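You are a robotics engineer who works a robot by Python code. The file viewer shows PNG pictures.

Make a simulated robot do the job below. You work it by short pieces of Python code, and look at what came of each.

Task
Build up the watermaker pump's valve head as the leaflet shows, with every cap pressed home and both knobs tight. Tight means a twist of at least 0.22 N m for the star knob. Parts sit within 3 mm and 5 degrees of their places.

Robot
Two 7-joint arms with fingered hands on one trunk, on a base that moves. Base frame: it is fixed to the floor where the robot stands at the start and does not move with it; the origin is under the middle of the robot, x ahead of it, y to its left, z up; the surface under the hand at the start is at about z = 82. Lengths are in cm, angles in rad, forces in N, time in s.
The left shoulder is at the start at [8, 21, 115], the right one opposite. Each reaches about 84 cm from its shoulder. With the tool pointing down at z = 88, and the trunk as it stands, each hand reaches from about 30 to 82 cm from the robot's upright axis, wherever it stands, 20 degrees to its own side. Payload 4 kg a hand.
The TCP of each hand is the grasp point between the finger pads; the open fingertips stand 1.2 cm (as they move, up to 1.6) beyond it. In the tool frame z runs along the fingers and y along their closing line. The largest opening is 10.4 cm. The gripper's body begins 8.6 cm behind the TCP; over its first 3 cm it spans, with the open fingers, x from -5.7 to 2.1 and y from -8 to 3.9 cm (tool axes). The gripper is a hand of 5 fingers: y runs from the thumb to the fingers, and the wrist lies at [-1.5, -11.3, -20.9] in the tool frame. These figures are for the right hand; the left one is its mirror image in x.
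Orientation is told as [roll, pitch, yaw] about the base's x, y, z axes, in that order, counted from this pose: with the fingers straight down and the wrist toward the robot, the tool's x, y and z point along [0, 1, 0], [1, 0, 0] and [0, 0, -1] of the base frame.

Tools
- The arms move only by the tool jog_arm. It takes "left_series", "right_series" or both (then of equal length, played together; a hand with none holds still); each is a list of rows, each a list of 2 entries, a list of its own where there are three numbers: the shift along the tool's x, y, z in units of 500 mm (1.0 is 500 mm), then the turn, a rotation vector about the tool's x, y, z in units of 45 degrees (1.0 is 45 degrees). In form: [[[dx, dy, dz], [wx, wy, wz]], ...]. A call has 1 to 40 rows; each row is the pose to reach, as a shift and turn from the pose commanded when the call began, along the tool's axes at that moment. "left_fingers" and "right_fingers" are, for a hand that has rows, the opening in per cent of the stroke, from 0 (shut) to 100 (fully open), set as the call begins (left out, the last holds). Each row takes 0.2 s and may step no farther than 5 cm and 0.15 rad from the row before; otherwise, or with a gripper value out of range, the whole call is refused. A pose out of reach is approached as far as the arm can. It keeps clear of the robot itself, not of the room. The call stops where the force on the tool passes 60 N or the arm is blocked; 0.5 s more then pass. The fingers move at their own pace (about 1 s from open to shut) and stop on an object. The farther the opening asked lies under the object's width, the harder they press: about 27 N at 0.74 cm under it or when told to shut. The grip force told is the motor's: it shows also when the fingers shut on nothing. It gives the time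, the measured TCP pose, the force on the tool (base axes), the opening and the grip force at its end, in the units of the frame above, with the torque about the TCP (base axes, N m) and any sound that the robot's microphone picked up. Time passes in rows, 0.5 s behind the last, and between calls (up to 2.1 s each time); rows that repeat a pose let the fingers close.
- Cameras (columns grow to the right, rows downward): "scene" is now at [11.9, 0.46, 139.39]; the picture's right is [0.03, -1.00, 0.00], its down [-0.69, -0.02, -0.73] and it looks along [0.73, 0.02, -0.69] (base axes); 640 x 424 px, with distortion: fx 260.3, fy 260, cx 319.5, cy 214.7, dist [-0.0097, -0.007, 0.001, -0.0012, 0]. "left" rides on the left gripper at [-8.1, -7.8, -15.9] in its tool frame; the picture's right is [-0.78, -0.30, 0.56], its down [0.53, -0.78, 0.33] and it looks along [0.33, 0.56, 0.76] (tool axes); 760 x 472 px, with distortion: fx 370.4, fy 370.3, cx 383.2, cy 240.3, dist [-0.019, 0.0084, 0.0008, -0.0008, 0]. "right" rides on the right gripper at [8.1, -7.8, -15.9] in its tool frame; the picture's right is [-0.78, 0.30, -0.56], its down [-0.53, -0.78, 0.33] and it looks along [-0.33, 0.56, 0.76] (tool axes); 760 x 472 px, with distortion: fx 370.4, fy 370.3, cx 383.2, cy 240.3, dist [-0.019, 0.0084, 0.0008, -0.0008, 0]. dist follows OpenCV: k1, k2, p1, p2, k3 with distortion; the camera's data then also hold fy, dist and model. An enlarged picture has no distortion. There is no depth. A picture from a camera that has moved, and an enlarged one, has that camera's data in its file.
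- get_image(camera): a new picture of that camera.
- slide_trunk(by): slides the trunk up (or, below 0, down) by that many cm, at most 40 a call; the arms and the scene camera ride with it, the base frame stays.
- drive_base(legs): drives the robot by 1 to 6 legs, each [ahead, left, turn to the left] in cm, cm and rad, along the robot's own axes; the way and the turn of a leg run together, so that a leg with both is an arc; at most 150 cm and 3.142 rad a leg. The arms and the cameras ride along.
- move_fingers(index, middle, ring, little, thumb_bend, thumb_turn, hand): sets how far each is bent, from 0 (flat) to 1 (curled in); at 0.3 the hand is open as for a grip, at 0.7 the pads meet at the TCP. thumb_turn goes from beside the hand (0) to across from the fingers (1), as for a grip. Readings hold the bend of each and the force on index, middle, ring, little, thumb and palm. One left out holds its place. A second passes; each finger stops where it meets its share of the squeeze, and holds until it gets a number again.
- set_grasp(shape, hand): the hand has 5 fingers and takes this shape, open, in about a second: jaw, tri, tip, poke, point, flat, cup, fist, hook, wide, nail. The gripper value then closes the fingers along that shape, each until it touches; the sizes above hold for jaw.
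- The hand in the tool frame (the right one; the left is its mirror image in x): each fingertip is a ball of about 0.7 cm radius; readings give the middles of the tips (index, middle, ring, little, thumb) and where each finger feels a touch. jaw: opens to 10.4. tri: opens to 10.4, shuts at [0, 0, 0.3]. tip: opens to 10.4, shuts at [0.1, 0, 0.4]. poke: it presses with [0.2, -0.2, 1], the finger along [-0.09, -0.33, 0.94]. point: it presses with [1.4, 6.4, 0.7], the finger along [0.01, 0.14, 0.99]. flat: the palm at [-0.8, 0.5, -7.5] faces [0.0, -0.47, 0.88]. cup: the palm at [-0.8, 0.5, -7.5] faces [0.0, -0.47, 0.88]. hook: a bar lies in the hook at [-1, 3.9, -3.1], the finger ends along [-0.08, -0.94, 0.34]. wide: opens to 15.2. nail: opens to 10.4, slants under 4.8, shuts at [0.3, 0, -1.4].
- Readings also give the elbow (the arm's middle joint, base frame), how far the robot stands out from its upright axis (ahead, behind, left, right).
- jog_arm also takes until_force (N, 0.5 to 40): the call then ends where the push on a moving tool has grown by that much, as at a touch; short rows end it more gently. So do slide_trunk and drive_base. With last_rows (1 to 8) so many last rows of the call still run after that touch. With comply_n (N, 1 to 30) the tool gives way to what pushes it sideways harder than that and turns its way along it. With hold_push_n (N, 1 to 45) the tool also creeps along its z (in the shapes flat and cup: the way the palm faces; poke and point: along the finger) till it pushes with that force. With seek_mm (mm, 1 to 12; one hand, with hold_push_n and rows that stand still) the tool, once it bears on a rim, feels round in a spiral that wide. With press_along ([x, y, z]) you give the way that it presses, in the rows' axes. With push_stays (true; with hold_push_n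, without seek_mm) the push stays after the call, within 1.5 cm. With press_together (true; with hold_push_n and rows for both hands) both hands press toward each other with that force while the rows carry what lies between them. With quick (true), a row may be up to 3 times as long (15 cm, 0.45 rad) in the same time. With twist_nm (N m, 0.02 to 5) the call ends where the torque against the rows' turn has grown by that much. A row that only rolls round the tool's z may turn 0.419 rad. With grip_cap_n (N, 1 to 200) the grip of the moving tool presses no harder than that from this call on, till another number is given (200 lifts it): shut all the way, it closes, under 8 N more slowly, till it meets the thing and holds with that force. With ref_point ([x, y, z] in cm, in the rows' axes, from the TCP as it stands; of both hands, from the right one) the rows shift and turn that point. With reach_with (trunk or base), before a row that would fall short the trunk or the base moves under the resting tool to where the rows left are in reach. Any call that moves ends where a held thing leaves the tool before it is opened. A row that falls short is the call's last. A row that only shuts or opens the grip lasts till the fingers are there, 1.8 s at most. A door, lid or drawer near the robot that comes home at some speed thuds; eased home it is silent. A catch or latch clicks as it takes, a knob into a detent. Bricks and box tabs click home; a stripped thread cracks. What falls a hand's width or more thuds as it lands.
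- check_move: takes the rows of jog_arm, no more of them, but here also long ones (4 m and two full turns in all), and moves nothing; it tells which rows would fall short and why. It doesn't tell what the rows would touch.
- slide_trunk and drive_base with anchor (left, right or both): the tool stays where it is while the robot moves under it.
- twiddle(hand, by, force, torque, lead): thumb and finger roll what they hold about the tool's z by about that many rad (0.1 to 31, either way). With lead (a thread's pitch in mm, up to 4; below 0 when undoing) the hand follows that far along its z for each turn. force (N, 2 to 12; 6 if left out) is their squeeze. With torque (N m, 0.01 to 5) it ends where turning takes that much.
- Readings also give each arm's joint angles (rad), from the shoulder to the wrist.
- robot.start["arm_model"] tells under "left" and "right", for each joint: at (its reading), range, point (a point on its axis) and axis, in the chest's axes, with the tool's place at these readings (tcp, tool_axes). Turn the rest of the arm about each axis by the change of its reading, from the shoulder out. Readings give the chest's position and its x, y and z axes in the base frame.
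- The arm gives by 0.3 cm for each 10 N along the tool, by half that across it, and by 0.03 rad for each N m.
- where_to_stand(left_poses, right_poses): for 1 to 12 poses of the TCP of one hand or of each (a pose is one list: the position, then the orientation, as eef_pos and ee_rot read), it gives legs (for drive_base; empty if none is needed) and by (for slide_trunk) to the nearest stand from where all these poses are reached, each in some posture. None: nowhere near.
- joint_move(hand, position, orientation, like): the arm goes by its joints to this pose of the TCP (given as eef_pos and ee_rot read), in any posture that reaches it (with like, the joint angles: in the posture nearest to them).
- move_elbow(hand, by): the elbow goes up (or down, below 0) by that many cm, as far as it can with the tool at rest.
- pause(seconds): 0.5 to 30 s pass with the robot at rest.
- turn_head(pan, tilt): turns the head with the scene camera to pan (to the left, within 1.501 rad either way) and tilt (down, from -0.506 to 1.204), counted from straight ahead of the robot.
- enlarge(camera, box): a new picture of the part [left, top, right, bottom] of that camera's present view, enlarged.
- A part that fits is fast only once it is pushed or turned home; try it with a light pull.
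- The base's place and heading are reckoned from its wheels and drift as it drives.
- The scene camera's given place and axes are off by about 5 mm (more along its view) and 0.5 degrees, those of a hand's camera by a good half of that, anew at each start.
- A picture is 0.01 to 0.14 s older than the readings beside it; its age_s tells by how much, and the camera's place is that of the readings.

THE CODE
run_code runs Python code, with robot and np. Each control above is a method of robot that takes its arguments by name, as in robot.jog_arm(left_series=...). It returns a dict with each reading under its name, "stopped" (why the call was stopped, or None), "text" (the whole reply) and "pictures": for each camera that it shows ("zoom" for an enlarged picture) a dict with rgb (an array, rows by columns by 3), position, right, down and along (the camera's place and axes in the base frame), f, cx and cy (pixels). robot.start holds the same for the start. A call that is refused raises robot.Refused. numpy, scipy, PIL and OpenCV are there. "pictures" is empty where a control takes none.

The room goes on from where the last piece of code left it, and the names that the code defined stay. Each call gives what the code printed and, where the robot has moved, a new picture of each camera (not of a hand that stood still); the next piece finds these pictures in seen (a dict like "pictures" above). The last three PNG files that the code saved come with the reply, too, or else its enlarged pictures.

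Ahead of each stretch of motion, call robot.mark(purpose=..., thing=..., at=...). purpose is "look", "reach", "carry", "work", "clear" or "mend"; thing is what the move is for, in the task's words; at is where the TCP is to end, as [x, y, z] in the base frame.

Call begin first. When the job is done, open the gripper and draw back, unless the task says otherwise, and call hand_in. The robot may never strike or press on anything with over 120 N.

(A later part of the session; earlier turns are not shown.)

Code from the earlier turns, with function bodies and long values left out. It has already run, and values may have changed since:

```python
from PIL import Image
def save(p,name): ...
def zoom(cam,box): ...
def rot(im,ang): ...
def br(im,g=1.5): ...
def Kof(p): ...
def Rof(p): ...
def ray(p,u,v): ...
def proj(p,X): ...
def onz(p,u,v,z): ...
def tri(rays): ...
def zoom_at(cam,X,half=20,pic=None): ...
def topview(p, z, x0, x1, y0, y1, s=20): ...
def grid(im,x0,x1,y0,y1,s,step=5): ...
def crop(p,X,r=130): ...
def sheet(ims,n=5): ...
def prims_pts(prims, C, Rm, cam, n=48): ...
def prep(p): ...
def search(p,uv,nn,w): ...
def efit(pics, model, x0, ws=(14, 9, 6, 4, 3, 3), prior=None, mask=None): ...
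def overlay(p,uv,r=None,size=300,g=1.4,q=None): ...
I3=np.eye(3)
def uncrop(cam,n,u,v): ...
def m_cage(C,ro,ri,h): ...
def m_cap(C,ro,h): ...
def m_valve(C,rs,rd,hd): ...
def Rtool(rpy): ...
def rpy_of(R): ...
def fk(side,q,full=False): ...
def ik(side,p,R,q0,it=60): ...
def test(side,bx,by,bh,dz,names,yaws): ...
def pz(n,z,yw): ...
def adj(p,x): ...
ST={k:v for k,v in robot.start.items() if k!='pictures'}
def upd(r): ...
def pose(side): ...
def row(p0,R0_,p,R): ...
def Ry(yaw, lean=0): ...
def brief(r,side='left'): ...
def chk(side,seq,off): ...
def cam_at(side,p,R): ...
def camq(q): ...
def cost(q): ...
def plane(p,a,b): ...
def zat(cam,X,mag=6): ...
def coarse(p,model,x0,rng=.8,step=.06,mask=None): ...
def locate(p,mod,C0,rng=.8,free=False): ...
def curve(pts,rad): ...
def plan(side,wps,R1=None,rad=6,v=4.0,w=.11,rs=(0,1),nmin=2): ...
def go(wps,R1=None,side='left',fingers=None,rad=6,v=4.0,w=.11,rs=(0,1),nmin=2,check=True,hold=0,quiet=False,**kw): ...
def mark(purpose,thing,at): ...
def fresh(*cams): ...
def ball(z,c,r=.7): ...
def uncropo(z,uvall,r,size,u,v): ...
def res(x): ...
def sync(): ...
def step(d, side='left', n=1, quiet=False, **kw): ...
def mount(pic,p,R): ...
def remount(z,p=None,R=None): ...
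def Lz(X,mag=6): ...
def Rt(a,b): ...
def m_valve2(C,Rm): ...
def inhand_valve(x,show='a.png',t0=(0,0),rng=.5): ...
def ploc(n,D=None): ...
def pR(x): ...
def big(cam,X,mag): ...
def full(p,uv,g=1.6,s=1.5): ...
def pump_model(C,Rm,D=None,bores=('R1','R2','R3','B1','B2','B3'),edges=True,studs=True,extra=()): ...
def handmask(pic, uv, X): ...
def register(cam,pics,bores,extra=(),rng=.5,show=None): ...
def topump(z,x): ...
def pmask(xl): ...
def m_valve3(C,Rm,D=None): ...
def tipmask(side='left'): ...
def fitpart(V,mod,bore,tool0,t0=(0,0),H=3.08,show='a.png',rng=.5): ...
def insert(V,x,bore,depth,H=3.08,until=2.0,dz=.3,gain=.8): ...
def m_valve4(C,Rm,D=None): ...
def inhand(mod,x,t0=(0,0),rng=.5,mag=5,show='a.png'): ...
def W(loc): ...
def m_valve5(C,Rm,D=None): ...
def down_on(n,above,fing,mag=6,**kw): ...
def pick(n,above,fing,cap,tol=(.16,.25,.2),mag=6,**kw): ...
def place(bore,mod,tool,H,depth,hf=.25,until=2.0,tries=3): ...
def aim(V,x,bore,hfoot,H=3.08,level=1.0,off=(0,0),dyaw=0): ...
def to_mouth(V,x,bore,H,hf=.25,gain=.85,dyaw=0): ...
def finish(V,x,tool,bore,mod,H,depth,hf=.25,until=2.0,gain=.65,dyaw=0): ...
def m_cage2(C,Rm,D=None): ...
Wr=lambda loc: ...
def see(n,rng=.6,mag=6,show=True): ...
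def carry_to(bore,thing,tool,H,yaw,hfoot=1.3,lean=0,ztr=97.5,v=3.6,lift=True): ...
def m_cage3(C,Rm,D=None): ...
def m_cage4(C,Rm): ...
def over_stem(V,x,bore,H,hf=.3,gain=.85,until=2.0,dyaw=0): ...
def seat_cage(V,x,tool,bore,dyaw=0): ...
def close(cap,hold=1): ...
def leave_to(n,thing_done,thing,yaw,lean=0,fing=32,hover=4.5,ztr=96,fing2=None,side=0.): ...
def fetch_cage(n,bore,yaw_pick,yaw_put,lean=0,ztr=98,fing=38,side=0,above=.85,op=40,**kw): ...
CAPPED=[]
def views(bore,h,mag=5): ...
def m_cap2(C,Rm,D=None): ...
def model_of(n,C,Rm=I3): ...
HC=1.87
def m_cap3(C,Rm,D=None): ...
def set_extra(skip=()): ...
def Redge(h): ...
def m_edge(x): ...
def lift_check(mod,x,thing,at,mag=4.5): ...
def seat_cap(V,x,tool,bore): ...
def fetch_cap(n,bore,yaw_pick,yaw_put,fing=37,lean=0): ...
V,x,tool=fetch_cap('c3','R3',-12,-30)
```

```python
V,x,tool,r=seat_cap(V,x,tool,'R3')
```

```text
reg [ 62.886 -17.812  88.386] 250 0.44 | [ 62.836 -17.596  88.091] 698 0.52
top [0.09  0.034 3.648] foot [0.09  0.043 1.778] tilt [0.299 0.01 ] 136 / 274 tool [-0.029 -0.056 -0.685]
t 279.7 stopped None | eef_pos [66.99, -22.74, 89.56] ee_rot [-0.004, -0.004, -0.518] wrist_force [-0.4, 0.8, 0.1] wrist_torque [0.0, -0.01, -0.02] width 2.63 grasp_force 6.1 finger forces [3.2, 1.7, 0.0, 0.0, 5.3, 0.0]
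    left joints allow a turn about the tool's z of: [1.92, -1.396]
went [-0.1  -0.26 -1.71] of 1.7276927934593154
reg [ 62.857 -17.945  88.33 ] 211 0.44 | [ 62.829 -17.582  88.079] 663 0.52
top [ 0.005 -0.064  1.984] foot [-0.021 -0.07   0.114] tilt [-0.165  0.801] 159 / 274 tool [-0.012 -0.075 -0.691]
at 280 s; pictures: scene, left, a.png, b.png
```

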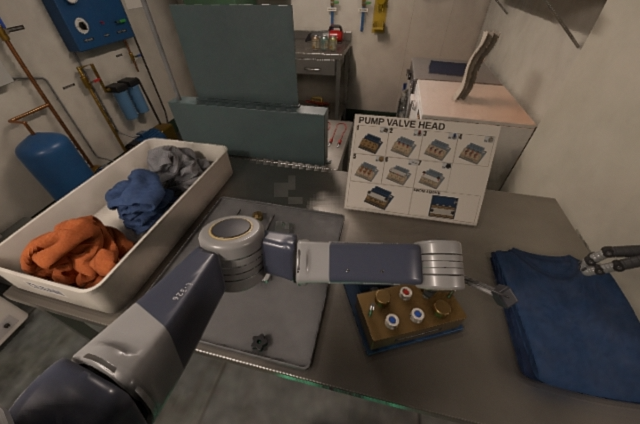

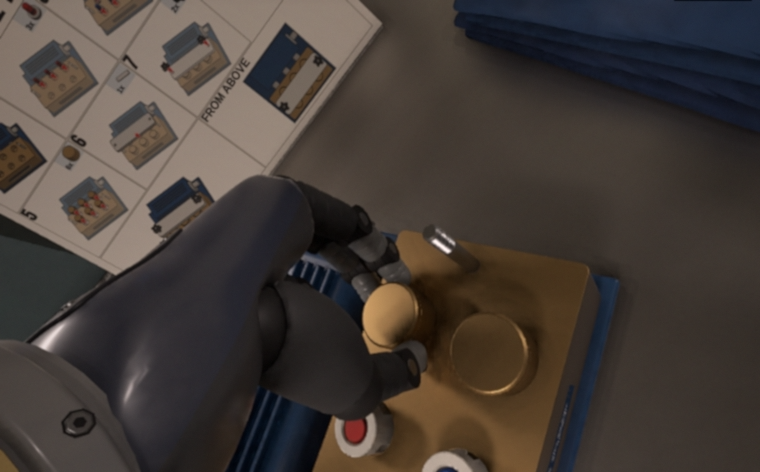

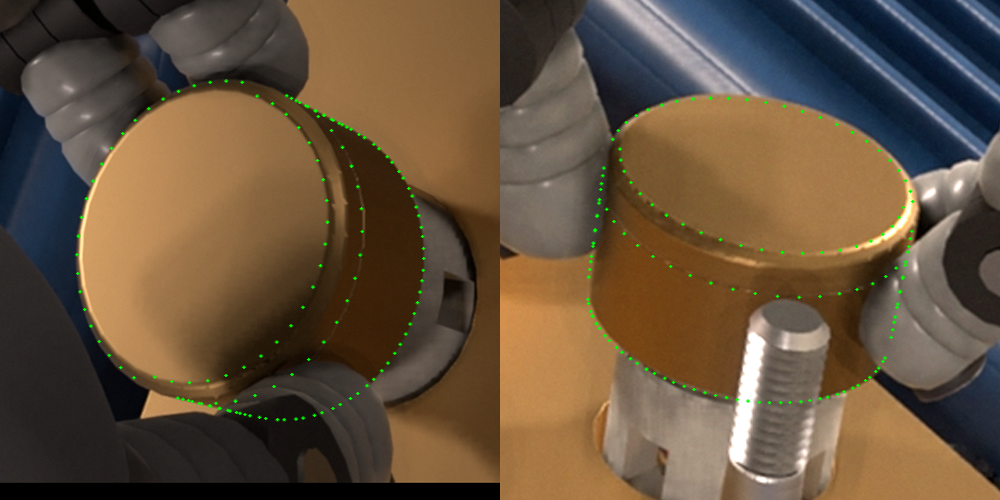

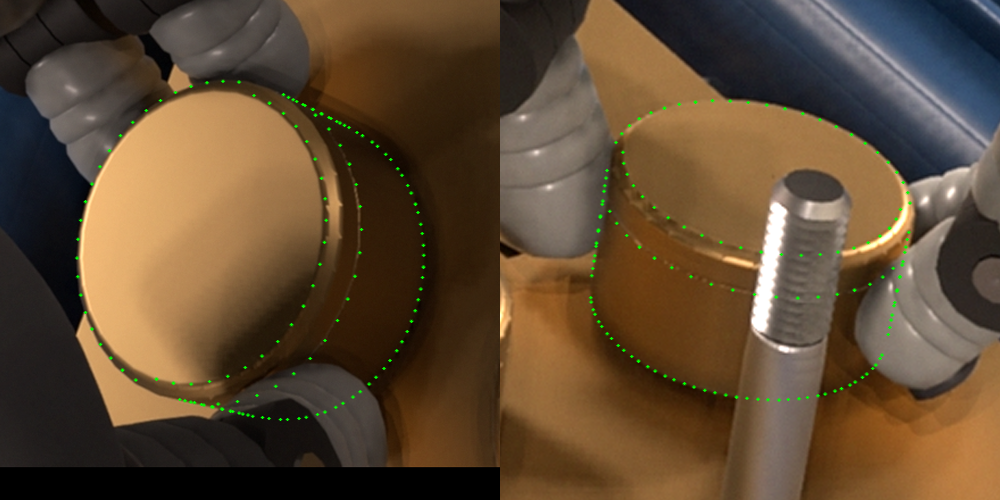

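```python
def fetch_cap(n,bore,yaw_pick,yaw_put,fing=38,lean=0):
    leave_to(n,'cap','cap',yaw_pick,lean=lean,fing=fing,fing2=52,ztr=97,hover=4.5)
    x,e,tt=down_on(n,1.05,48,mag=5)
    if np.any(abs(e[:2])>[.22,.32]) or e[2]>.17 or e[2]<-.3:
        p,R=pose('left'); step(R@(e*.75),quiet=True); x,inf,z=see(n,.4,mag=5); p,R=pose('left'); e=R.T@(x-p)-tt; print('left over',e)
    assert np.all(abs(e[:2])<[.3,.4]) and e[2]<.18
    close(6); xx,tool=inhand(m_cap3,x,show='c.png',mag=4.5)
    assert ST['left_grasp_force']>3 and ST['left_wrist_force'][2]<3 and tool[2]<-.42
    tool=np.array([tool[0],tool[1],(tt+e)[2]])
    carry_to(bore,'cap',tool,HC,yaw_put,hfoot=2.4,lean=lean,ztr=97,v=3.2)
    set_extra(skip=(bore,))
    V=views(bore,3.2,mag=4.2); x,tool=fitpart(V,m_cap3,bore,tool,H=HC); Image.fromarray(br(V['r']['rgb'],1.3)).save('b.png')
    return V,x,tool
CAPPED.append('R3')
V,x,tool=fetch_cap('c4','R2',-20,-30)
```

```text
t 286.1 stopped None | eef_pos [69.16, 32.08, 88.81] ee_rot [-0.008, 0.0, -0.356] wrist_force [-0.9, 0.3, 0.4] wrist_torque [0.01, 0.01, -0.02] width 5.32 grasp_force 0.0 finger forces [0.0, 0.0, 0.0, 0.0, 0.1, 0.1]
    left joints allow a turn about the tool's z of: [2.967, -1.571]
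c4 at [68.942 31.973 84.548] d [ 0.059 -0.071  0.068] free z 84.65 64 / 76 tool [-0.142 -0.167  4.264]
c4 at [68.838 32.026 84.507] d [-0.045 -0.018  0.027] free z 84.55 65 / 76 tool [-0.103 -0.051 -0.687]
left over [-0.125 -0.001  0.013]
t 288.8 stopped None | eef_pos [68.87, 32.06, 83.83] ee_rot [-0.008, 0.0, -0.356] wrist_force [0.2, -0.1, -1.1] wrist_torque [0.03, 0.01, 0.01] width 2.81 grasp_force 3.8 finger forces [1.9, 1.1, 0.1, 0.0, 3.0, 0.0]
    left joints allow a turn about the tool's z of: [2.967, -1.745]
[[-0.76, 2.02, 0.42], [0.89, 1.87, 0.42], [0.01, -2.26, 0.27]] [[-0.82, 1.47, 0.39], [0.59, 1.39, 0.32], None, None, [0.0, -1.74, 0.21]]
top [68.718 31.98  84.518] tilt [0.528 0.083] 96 137 tool [-0.134 -0.114 -0.687]
t 293.4 stopped None | eef_pos [65.67, -17.28, 91.59] ee_rot [0.004, -0.001, -0.52] wrist_force [0.2, -1.3, -1.0] wrist_torque [-0.01, -0.03, 0.0] width 2.81 grasp_force 6.2 finger forces [3.2, 1.7, 0.1, 0.0, 4.8, 0.0]
    left joints allow a turn about the tool's z of: [2.269, -1.92]
reg [ 62.866 -17.868  88.329] 279 0.54 | [ 62.81  -17.704  88.164] 733 0.61
top [ 0.009 -0.329  3.91 ] foot [ 0.044 -0.221  2.043] tilt [ 3.329 -1.066] 176 / 274 tool [-0.276 -0.053 -0.644]
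at 293 s; pictures: scene, left, c.png, a.png, b.png
```

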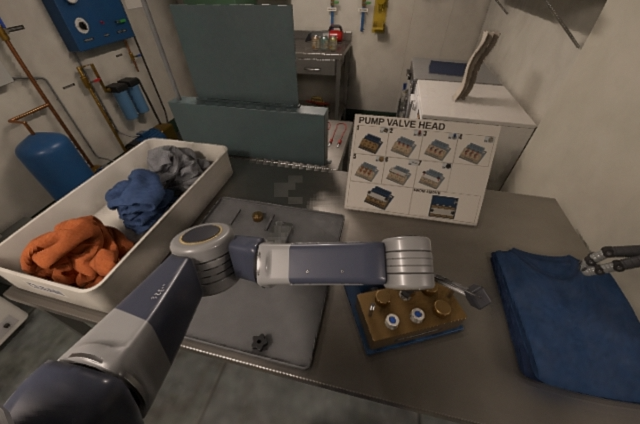

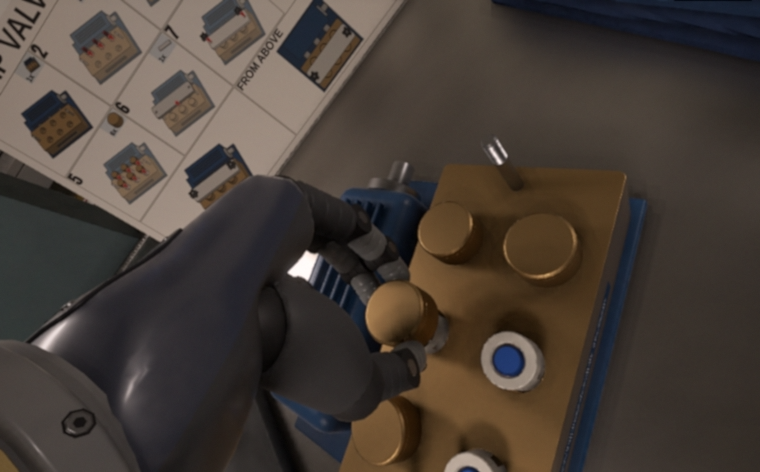

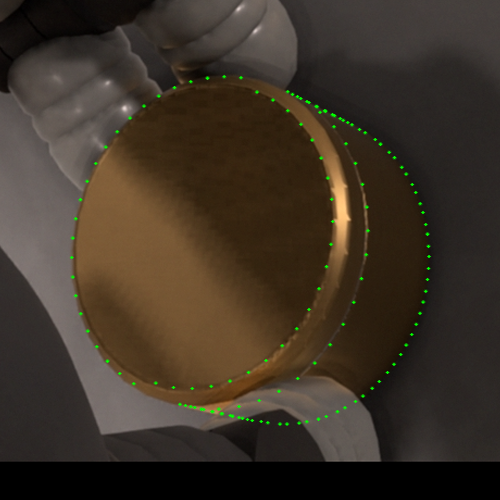

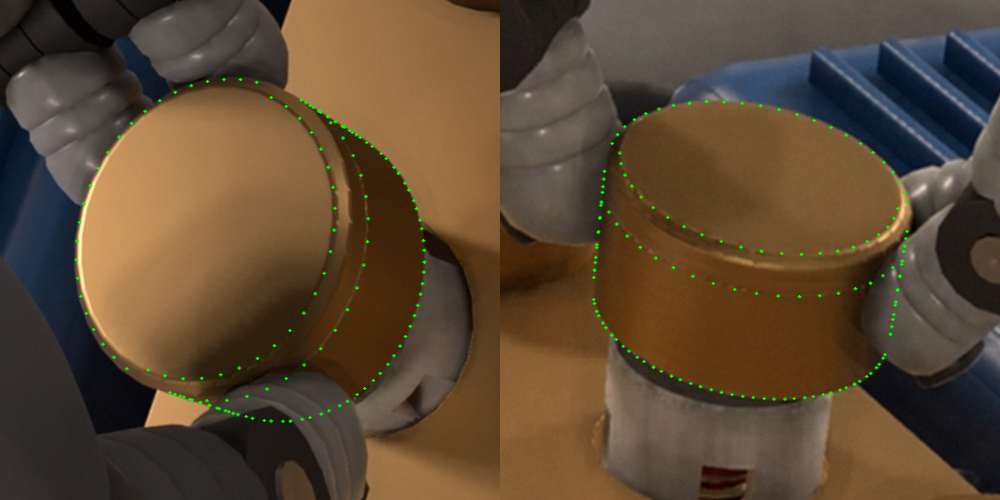

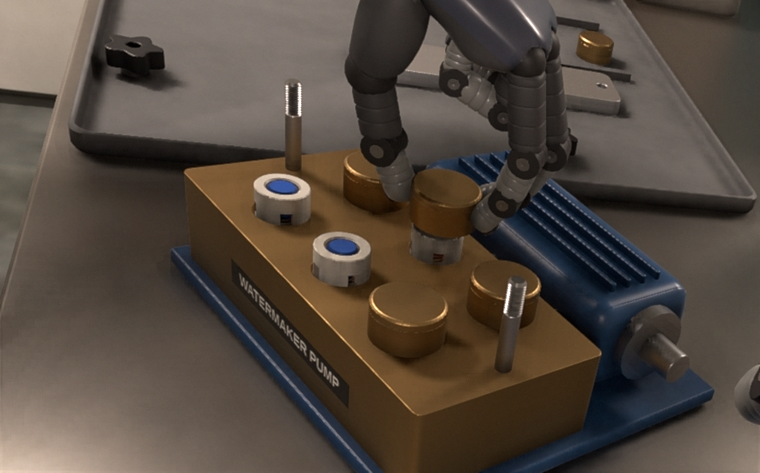

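```python
V,x,tool,r=seat_cap(V,x,tool,'R2')
```

```text
reg [ 62.97  -18.003  88.481] 290 0.60 | [ 62.806 -17.74   88.188] 757 0.61
top [-0.015 -0.055  3.688] foot [-0.012 -0.051  1.818] tilt [ 0.109 -0.113] 180 / 274 tool [-0.275 -0.045 -0.636]
t 296.1 stopped None | eef_pos [65.6, -16.92, 89.67] ee_rot [-0.045, -0.03, -0.518] wrist_force [-0.1, 0.6, -1.0] wrist_torque [0.0, 0.03, -0.02] width 2.69 grasp_force 5.5 finger forces [3.2, 1.7, 0.0, 0.1, 4.5, 0.0]
    left joints allow a turn about the tool's z of: [2.443, -2.094]
went [-0.07  0.28 -1.85] of 1.768066423121039
reg [ 62.883 -17.922  88.375] 261 0.48 | [ 62.816 -17.714  88.175] 806 0.62
top [0.075 0.187 1.949] foot [0.028 0.107 0.081] tilt [-2.445  1.451] 155 / 274 tool [-0.217 -0.079 -0.646]
at 296 s; pictures: scene, left, a.png, b.png
```

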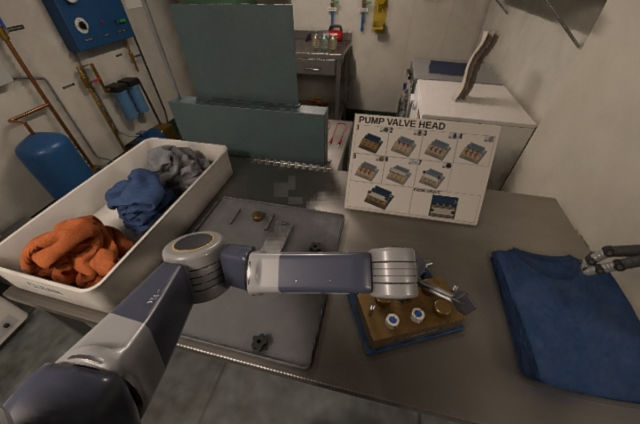

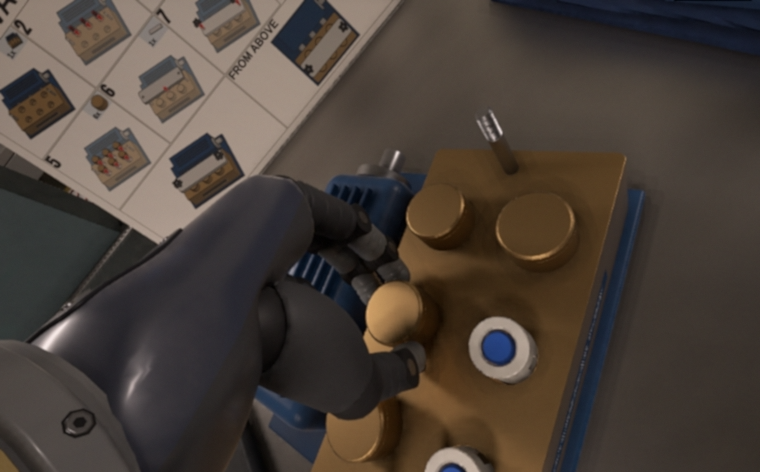

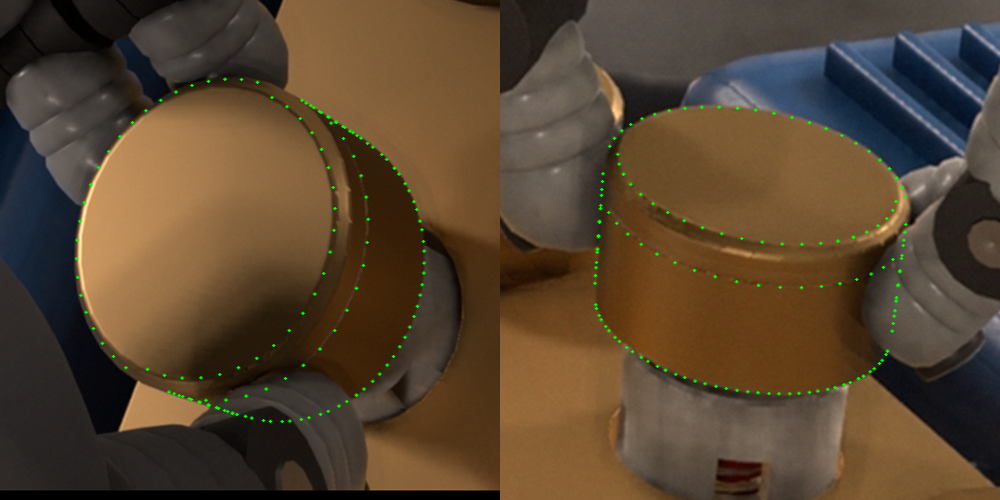

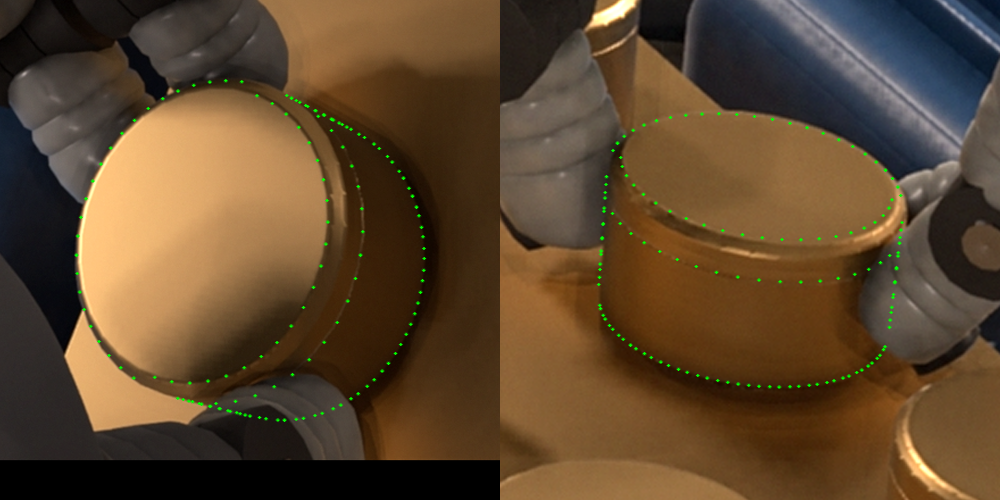

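```python
CAPPED.append('R2')
V,x,tool=fetch_cap('c5','B2',-15,-31)
```

```text
t 302.5 stopped None | eef_pos [80.68, 35.61, 88.79] ee_rot [-0.003, 0.0, -0.266] wrist_force [0.4, -1.0, 0.3] wrist_torque [0.01, -0.02, 0.05] width 5.16 grasp_force 0.0 finger forces [0.1, 0.1, 0.1, 0.0, 0.0, 0.0]
    left joints allow a turn about the tool's z of: [1.396, -2.793]
c5 at [80.499 35.528 84.529] d [-0.067 -0.271  0.049] free z 84.60 61 / 76 tool [-0.114 -0.153  4.261]
c5 at [80.46  35.765 84.528] d [-0.107 -0.034  0.048] free z 84.60 67 / 76 tool [ 0.001  0.03  -0.718]
left over [-0.026  0.08  -0.018]
t 305.6 stopped None | eef_pos [80.42, 35.72, 83.83] ee_rot [-0.003, 0.0, -0.266] wrist_force [-0.5, -0.2, 0.2] wrist_torque [0.03, 0.06, -0.02] width 2.73 grasp_force 5.9 finger forces [3.3, 2.5, 0.0, 0.1, 5.7, 0.0]
    left joints allow a turn about the tool's z of: [1.396, -2.793]
[[-0.88, 1.9, 0.39], [0.88, 1.88, 0.44], [-0.01, -2.26, 0.26]] [[-0.61, 1.4, 0.36], [0.67, 1.38, 0.42], None, None, [-0.18, -1.7, 0.26]]
top [80.309 35.862 84.535] tilt [-0.294 -0.303] 95 137 tool [ 0.106 -0.144 -0.705]
t 310.8 stopped None | eef_pos [60.85, -18.98, 91.9] ee_rot [0.0, 0.002, -0.536] wrist_force [-0.4, 0.2, -1.0] wrist_torque [-0.02, 0.01, 0.01] width 2.73 grasp_force 5.9 finger forces [3.3, 2.7, 0.1, 0.0, 5.6, 0.0]
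    left joints allow a turn about the tool's z of: [2.793, -2.094]
reg [ 62.904 -17.942  88.368] 270 0.52 | [ 62.743 -17.853  88.283] 562 0.53
top [ 0.37  -0.262  4.198] foot [ 0.354 -0.289  2.328] tilt [-0.83   0.471] 161 / 274 tool [ 0.136 -0.115 -0.665]
at 311 s; pictures: scene, left, c.png, a.png, b.png
```

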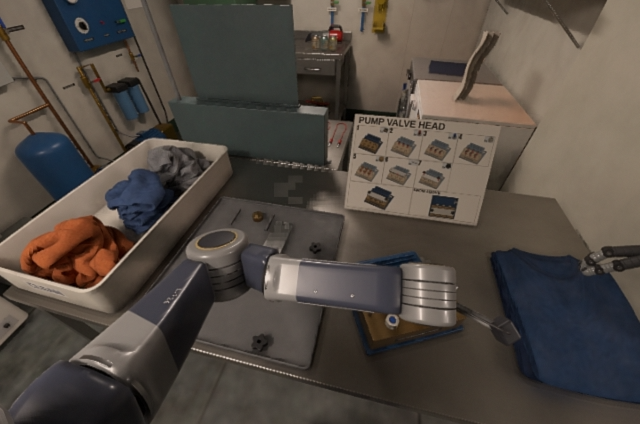

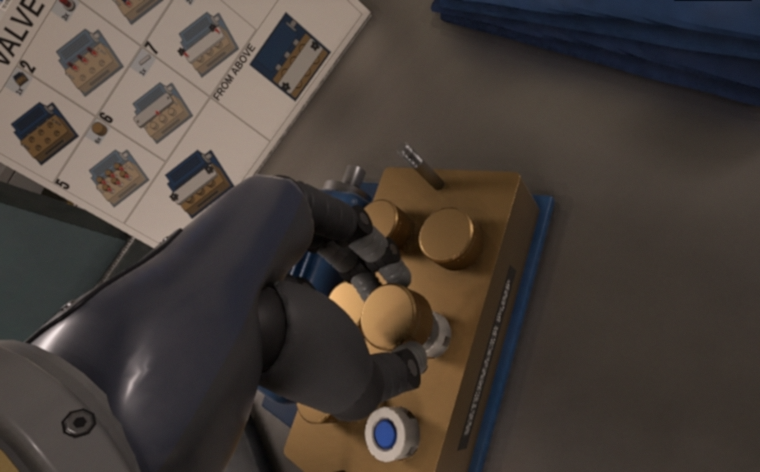

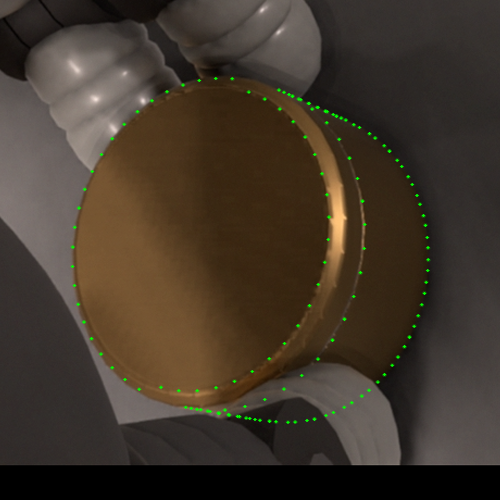

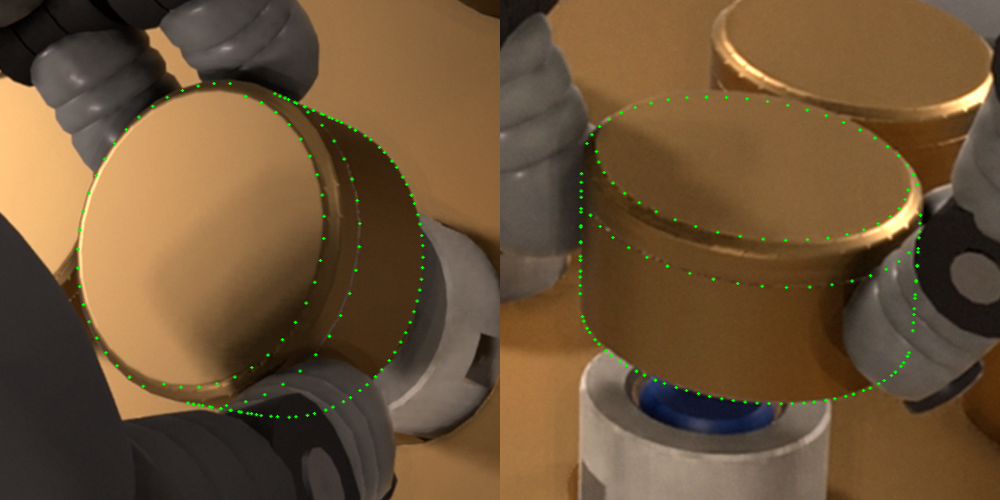

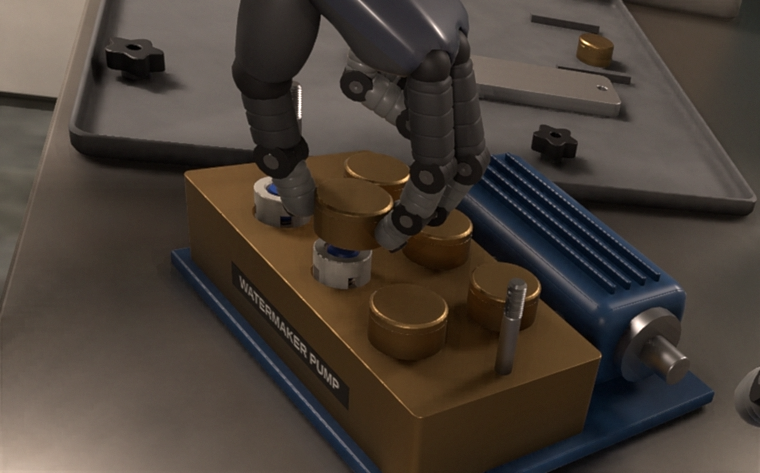

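```python
V,x,tool,r=seat_cap(V,x,tool,'B2')
```

```text
reg [ 62.921 -17.691  88.455] 268 0.45 | [ 62.737 -17.87   88.292] 586 0.57
top [-0.139 -0.108  3.614] foot [-0.131 -0.083  1.744] tilt [ 0.759 -0.237] 154 / 274 tool [ 0.068 -0.108 -0.689]
t 313.6 stopped None | eef_pos [60.51, -18.79, 89.5] ee_rot [0.016, 0.005, -0.536] wrist_force [-1.1, -0.5, 0.2] wrist_torque [-0.02, -0.01, 0.0] width 2.68 grasp_force 6.1 finger forces [2.9, 2.9, 0.0, 0.0, 5.6, 0.0]
    left joints allow a turn about the tool's z of: [2.618, -2.094]
went [ 0.14 -0.15 -1.88] of 1.6944322117571309
reg [ 62.988 -17.808  88.327] 227 0.66 | [ 62.75  -17.842  88.269] 596 0.60
top [-0.072 -0.171  1.91 ] foot [-0.058 -0.151  0.04 ] tilt [ 0.604 -0.422] 151 / 274 tool [ 0.065 -0.101 -0.735]
at 314 s; pictures: scene, left, a.png, b.png
```

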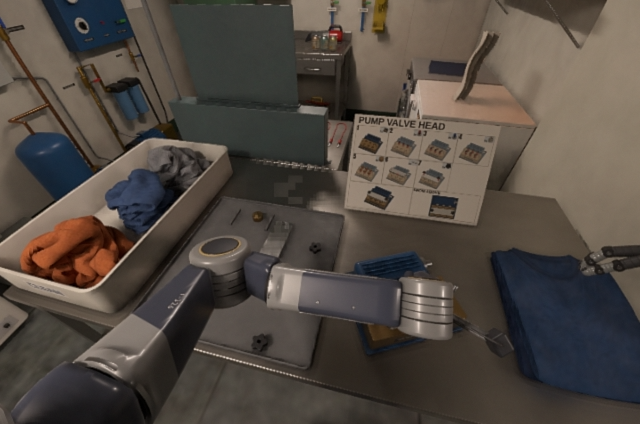

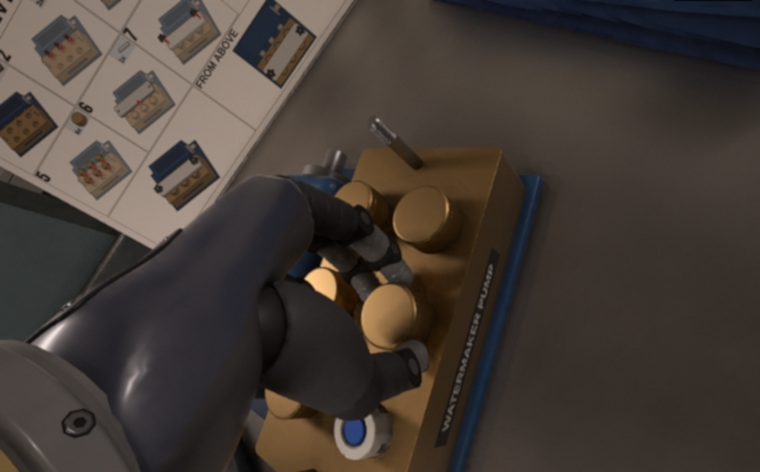

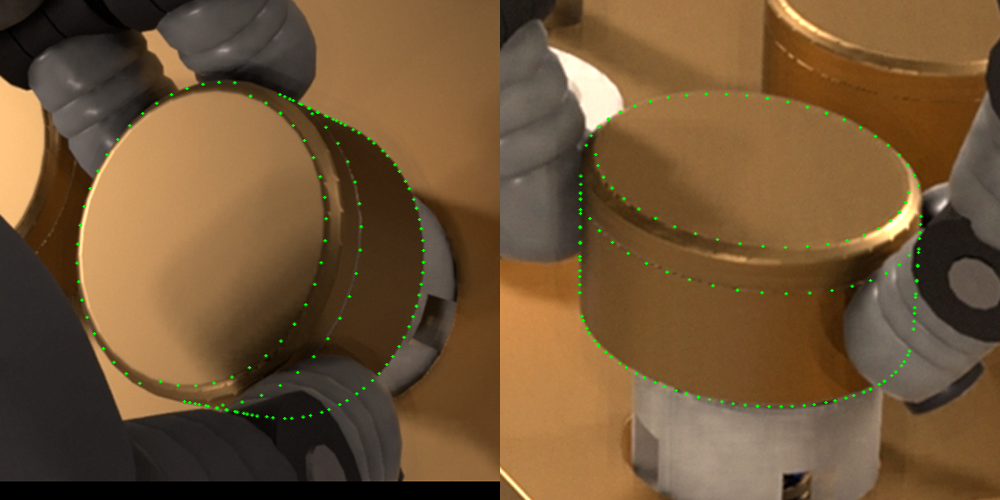

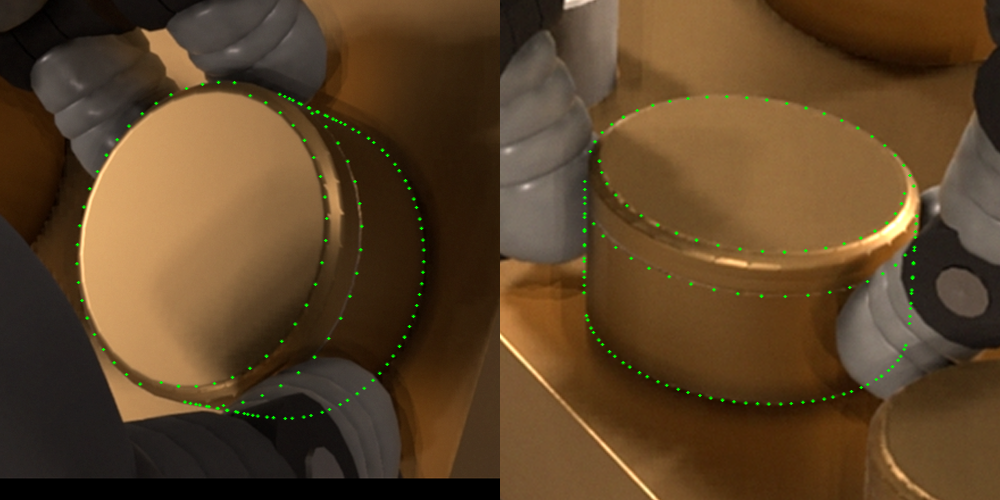

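```python
r=step(pR(V['xl'])@np.array([.03,.09,0]))
V=views('B2',1.5,mag=4.2); x,tool=fitpart(V,m_cap3,'B2',tool,H=HC,show=None)
CAPPED.append('B2')
V,x,tool=fetch_cap('c6','B1',-5,-33)
```

```text
t 314.0 stopped None | eef_pos [60.4, -18.88, 89.54] ee_rot [0.016, 0.005, -0.536] wrist_force [0.4, -0.8, -0.1] wrist_torque [-0.01, -0.03, 0.0] width 2.68 grasp_force 6.1 finger forces [3.0, 2.8, 0.0, 0.0, 5.5, 0.0]
    left joints allow a turn about the tool's z of: [2.618, -2.094]
reg [ 62.894 -17.982  88.345] 225 0.63 | [ 62.748 -17.842  88.266] 593 0.58
top [-0.022 -0.079  1.87 ] foot [-0.042 -0.081 -0.   ] tilt [-0.062  0.609] 136 / 274 tool [ 0.101 -0.075 -0.674]
t 320.2 stopped None | eef_pos [94.52, 23.36, 89.02] ee_rot [0.0, 0.005, -0.088] wrist_force [0.5, 0.0, -0.6] wrist_torque [-0.01, 0.01, -0.02] width 5.26 grasp_force 0.1 finger forces [0.0, 0.0, 0.1, 0.0, 0.0, 0.0]
    left joints allow a turn about the tool's z of: [0.698, -1.222]
c6 at [94.232 23.285 84.513] d [-0.029 -0.128  0.033] free z 84.56 65 / 76 tool [-0.099 -0.257  4.509]
c6 at [94.154 23.239 84.493] d [-0.107 -0.174  0.013] free z 84.51 63 / 76 tool [ 0.087 -0.027 -0.742]
left over [ 0.057  0.028 -0.042]
t 323.3 stopped None | eef_pos [94.18, 23.15, 83.79] ee_rot [0.0, 0.005, -0.088] wrist_force [0.0, -0.4, -0.4] wrist_torque [0.02, -0.01, -0.02] width 2.75 grasp_force 4.3 finger forces [1.7, 1.9, 0.0, 0.0, 3.3, 0.0]
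    left joints allow a turn about the tool's z of: [0.698, -1.222]
[[-0.96, 1.83, 0.45], [0.91, 2.0, 0.43], [0.0, -2.28, 0.36]] [[-0.56, 1.4, 0.38], [0.6, 1.51, 0.46], None, None, [0.01, -1.69, 0.23]]
top [94.038 23.242 84.478] tilt [ 0.321 -0.292] 95 137 tool [ 0.079 -0.153 -0.687]
t 328.0 stopped None | eef_pos [58.81, -13.32, 91.77] ee_rot [0.001, -0.002, -0.574] wrist_force [-0.3, -0.1, -0.7] wrist_torque [0.01, -0.01, -0.02] width 2.48 grasp_force 5.7 finger forces [2.1, 3.0, 0.0, 0.1, 4.8, 0.0]
    left joints allow a turn about the tool's z of: [3.665, -2.094]
reg [ 62.943 -17.944  88.392] 235 0.54 | [ 62.715 -17.889  88.316] 533 0.48
top [-0.067  0.066  3.945] foot [-0.049  0.093  2.075] tilt [ 0.817 -0.571] 160 / 274 tool [ 0.107 -0.041 -0.56 ]
at 328 s; pictures: scene, left, c.png, a.png, b.png
```

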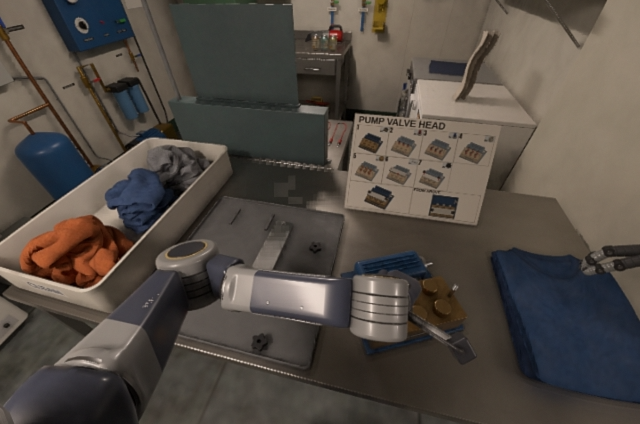

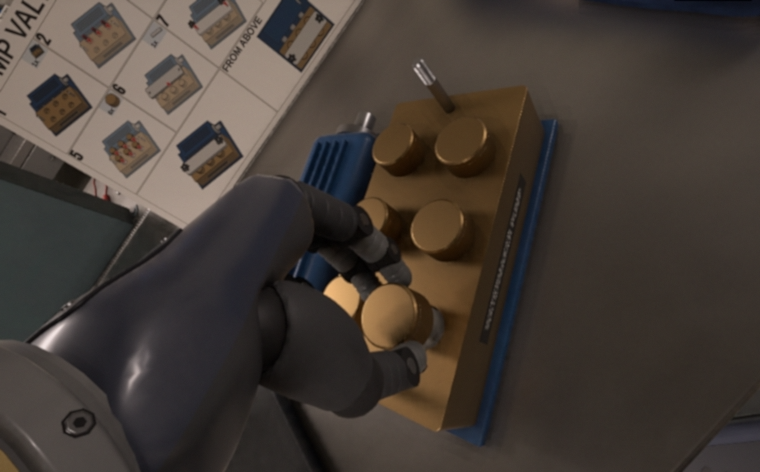

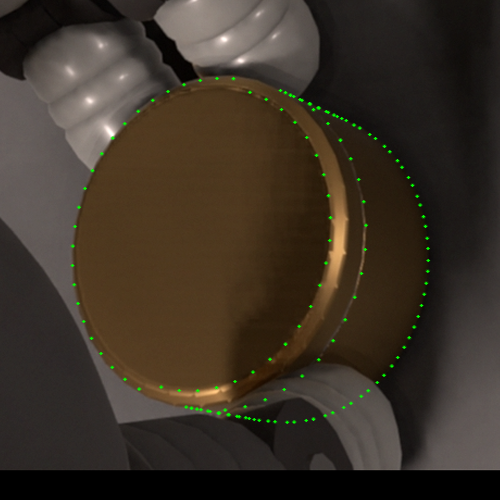

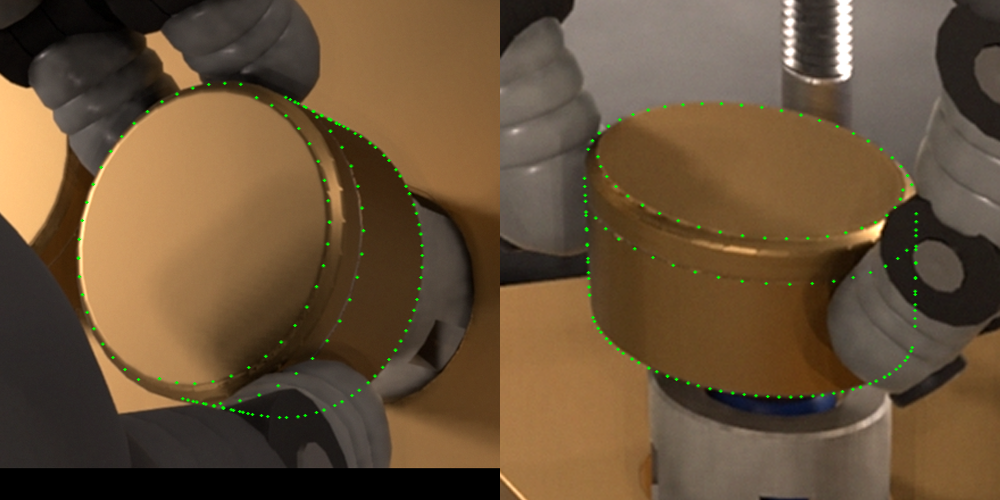

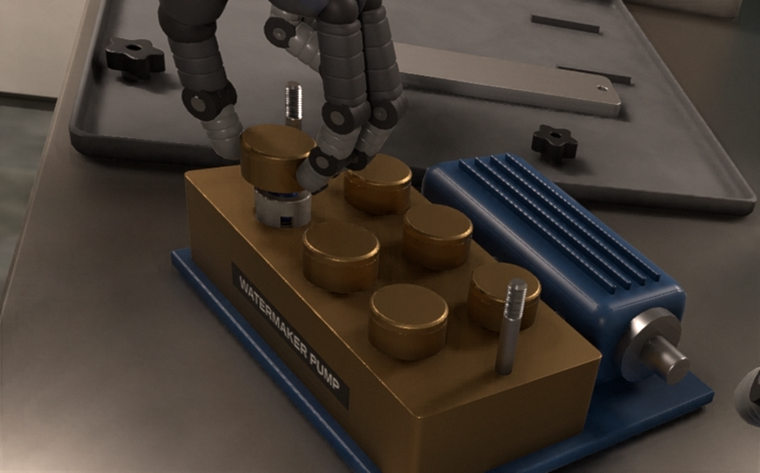

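```python
V,x,tool,r=seat_cap(V,x,tool,'B1')
```

```text
reg [ 62.946 -17.872  88.544] 239 0.48 | [ 62.741 -17.815  88.265] 528 0.49
top [-0.077 -0.169  3.701] foot [-0.074 -0.161  1.831] tilt [ 0.25  -0.085] 144 / 274 tool [ 0.    -0.12  -0.759]
t 330.8 stopped None | eef_pos [58.85, -13.17, 89.59] ee_rot [-0.009, -0.008, -0.576] wrist_force [0.1, 0.2, -0.8] wrist_torque [0.0, 0.0, -0.01] width 2.56 grasp_force 5.5 finger forces [2.4, 2.8, 0.0, 0.0, 4.6, 0.0]
    left joints allow a turn about the tool's z of: [3.665, -2.094]
went [-0.17  0.26 -1.91] of 1.7423902017479427
reg [ 62.812 -17.834  88.356] 215 0.61 | [ 62.735 -17.851  88.278] 554 0.49
top [-0.026  0.106  1.95 ] foot [-0.003  0.068  0.081] tilt [-1.15  -0.694] 136 / 274 tool [ 0.074 -0.138 -0.734]
at 331 s; pictures: scene, left, a.png, b.png
```

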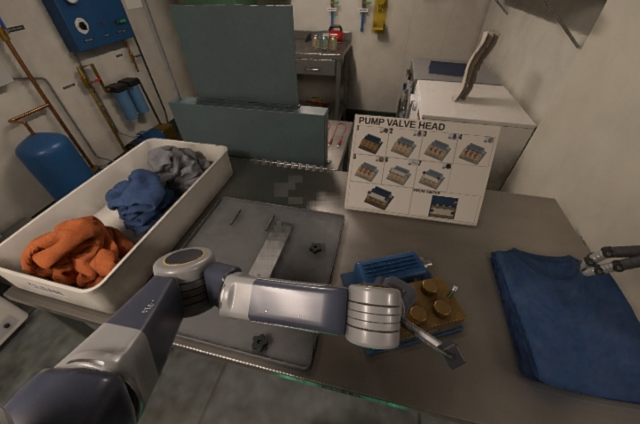

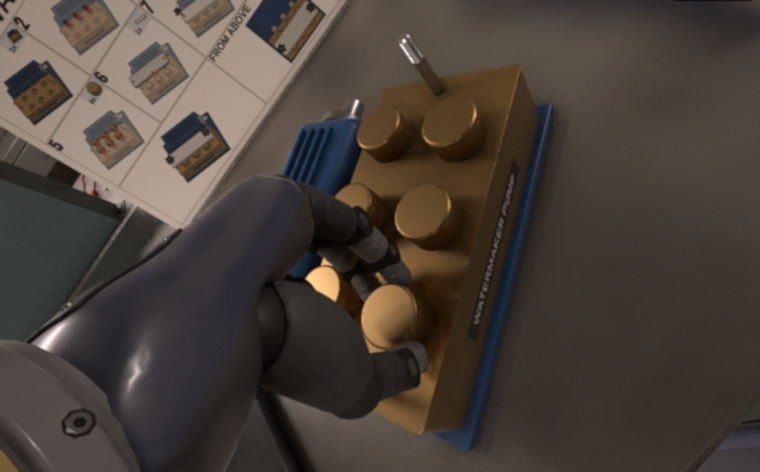

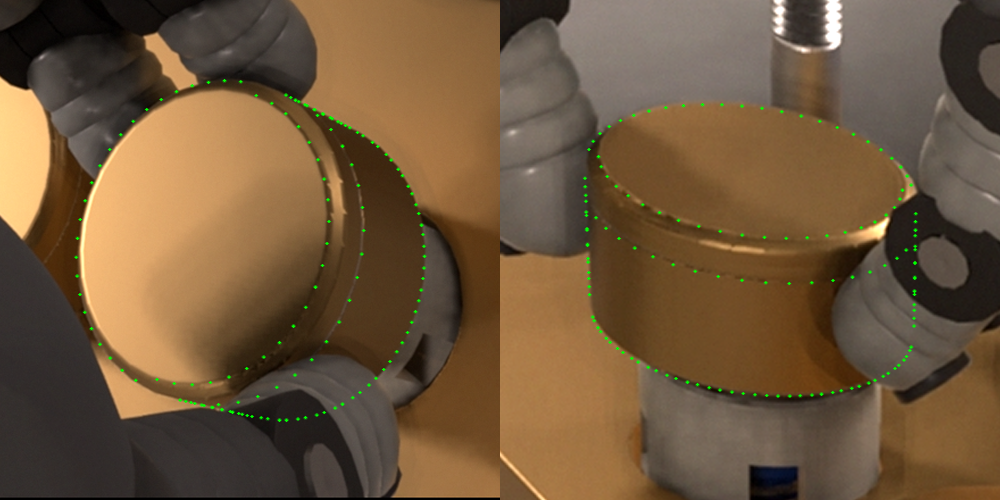

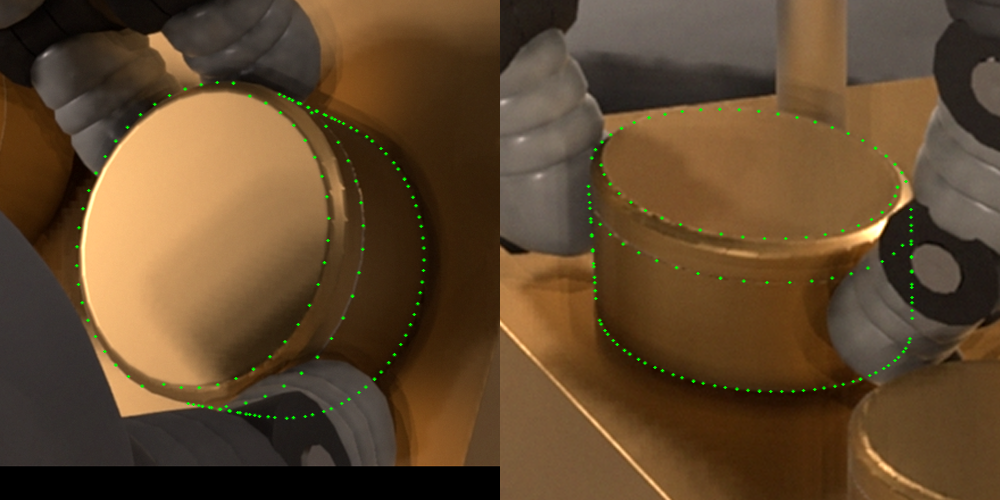

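```python
CAPPED.append('B1'); set_extra()
p,R=pose('left'); mark('clear','cap',[p[0],p[1],95.5])
rows=[row(p,R,p+[0,0,z],R) for z in (0,.15,1.0,2.6,4.4,5.6,6.0)]
r=upd(robot.jog_arm(left_series=rows,left_fingers=38)); brief(r)
mark('reach','cap',W(ploc('B1')+[0,0,2.9]))
r=upd(robot.set_grasp(shape='poke',hand='left')); brief(r); print(r['left_fingertips'])
V=views('B1',1.5,mag=4.2)
def capcheck(V,show='a.png'):
    uvs=[];uvl=[]
    for b in ['R1','R2','R3','B1','B2','B3']:
        y,inf=efit([V['r']],lambda y:m_cap3(ploc(b)+y,I3),[0,0,HC],ws=(4,3,2.5,2),prior=lambda y:y[:2]/.02)
        print(b,y,inf['inl'],inf['n']); uvs.append(inf['uv'][0])
    Image.fromarray(full(V['r'],np.vstack(uvs),s=1.4,g=1.5)).save(show)
capcheck(V)
zr=big('right',pose('left')[0]+[0,0,2],4); Image.fromarray(br(zr['rgb'],1.5)).save('b.png')
```

```text
t 333.4 stopped None | eef_pos [59.02, -13.07, 95.64] ee_rot [-0.013, -0.009, -0.575] wrist_force [0.8, 0.1, -0.5] wrist_torque [0.02, 0.0, 0.03] width 3.98 grasp_force 0.0 finger forces [0.1, 0.0, 0.1, 0.0, 0.0, 0.0]
    left joints allow a turn about the tool's z of: [3.665, -2.094]
t 335.0 stopped None | eef_pos [59.0, -13.09, 95.66] ee_rot [-0.01, -0.009, -0.575] wrist_force [0.4, 0.4, 0.0] wrist_torque [0.01, 0.0, -0.02] width 0.0 grasp_force 0.0 finger forces [0.0, 0.1, 0.0, 0.0, 0.0, 0.1]
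[[-0.24, 0.23, 0.35], [0.87, -0.28, -4.47], [2.47, -0.71, -4.95], [3.79, -0.96, -5.75], [-1.06, -0.05, -3.66]]
reg [ 62.999 -17.795  88.212] 379 0.48 | [ 62.739 -17.854  88.286] 648 0.45
R1 [-0.02   0.002  1.89 ] 105 137
R2 [-0.03   0.012  1.967] 117 137
R3 [ 0.003 -0.001  1.888] 101 137
B1 [-0.103  0.004  1.986] 97 137
B2 [-0.01   0.005  1.873] 110 137
B3 [ 0.039 -0.002  1.887] 120 137
at 335 s; pictures: scene, left, a.png, b.png
```

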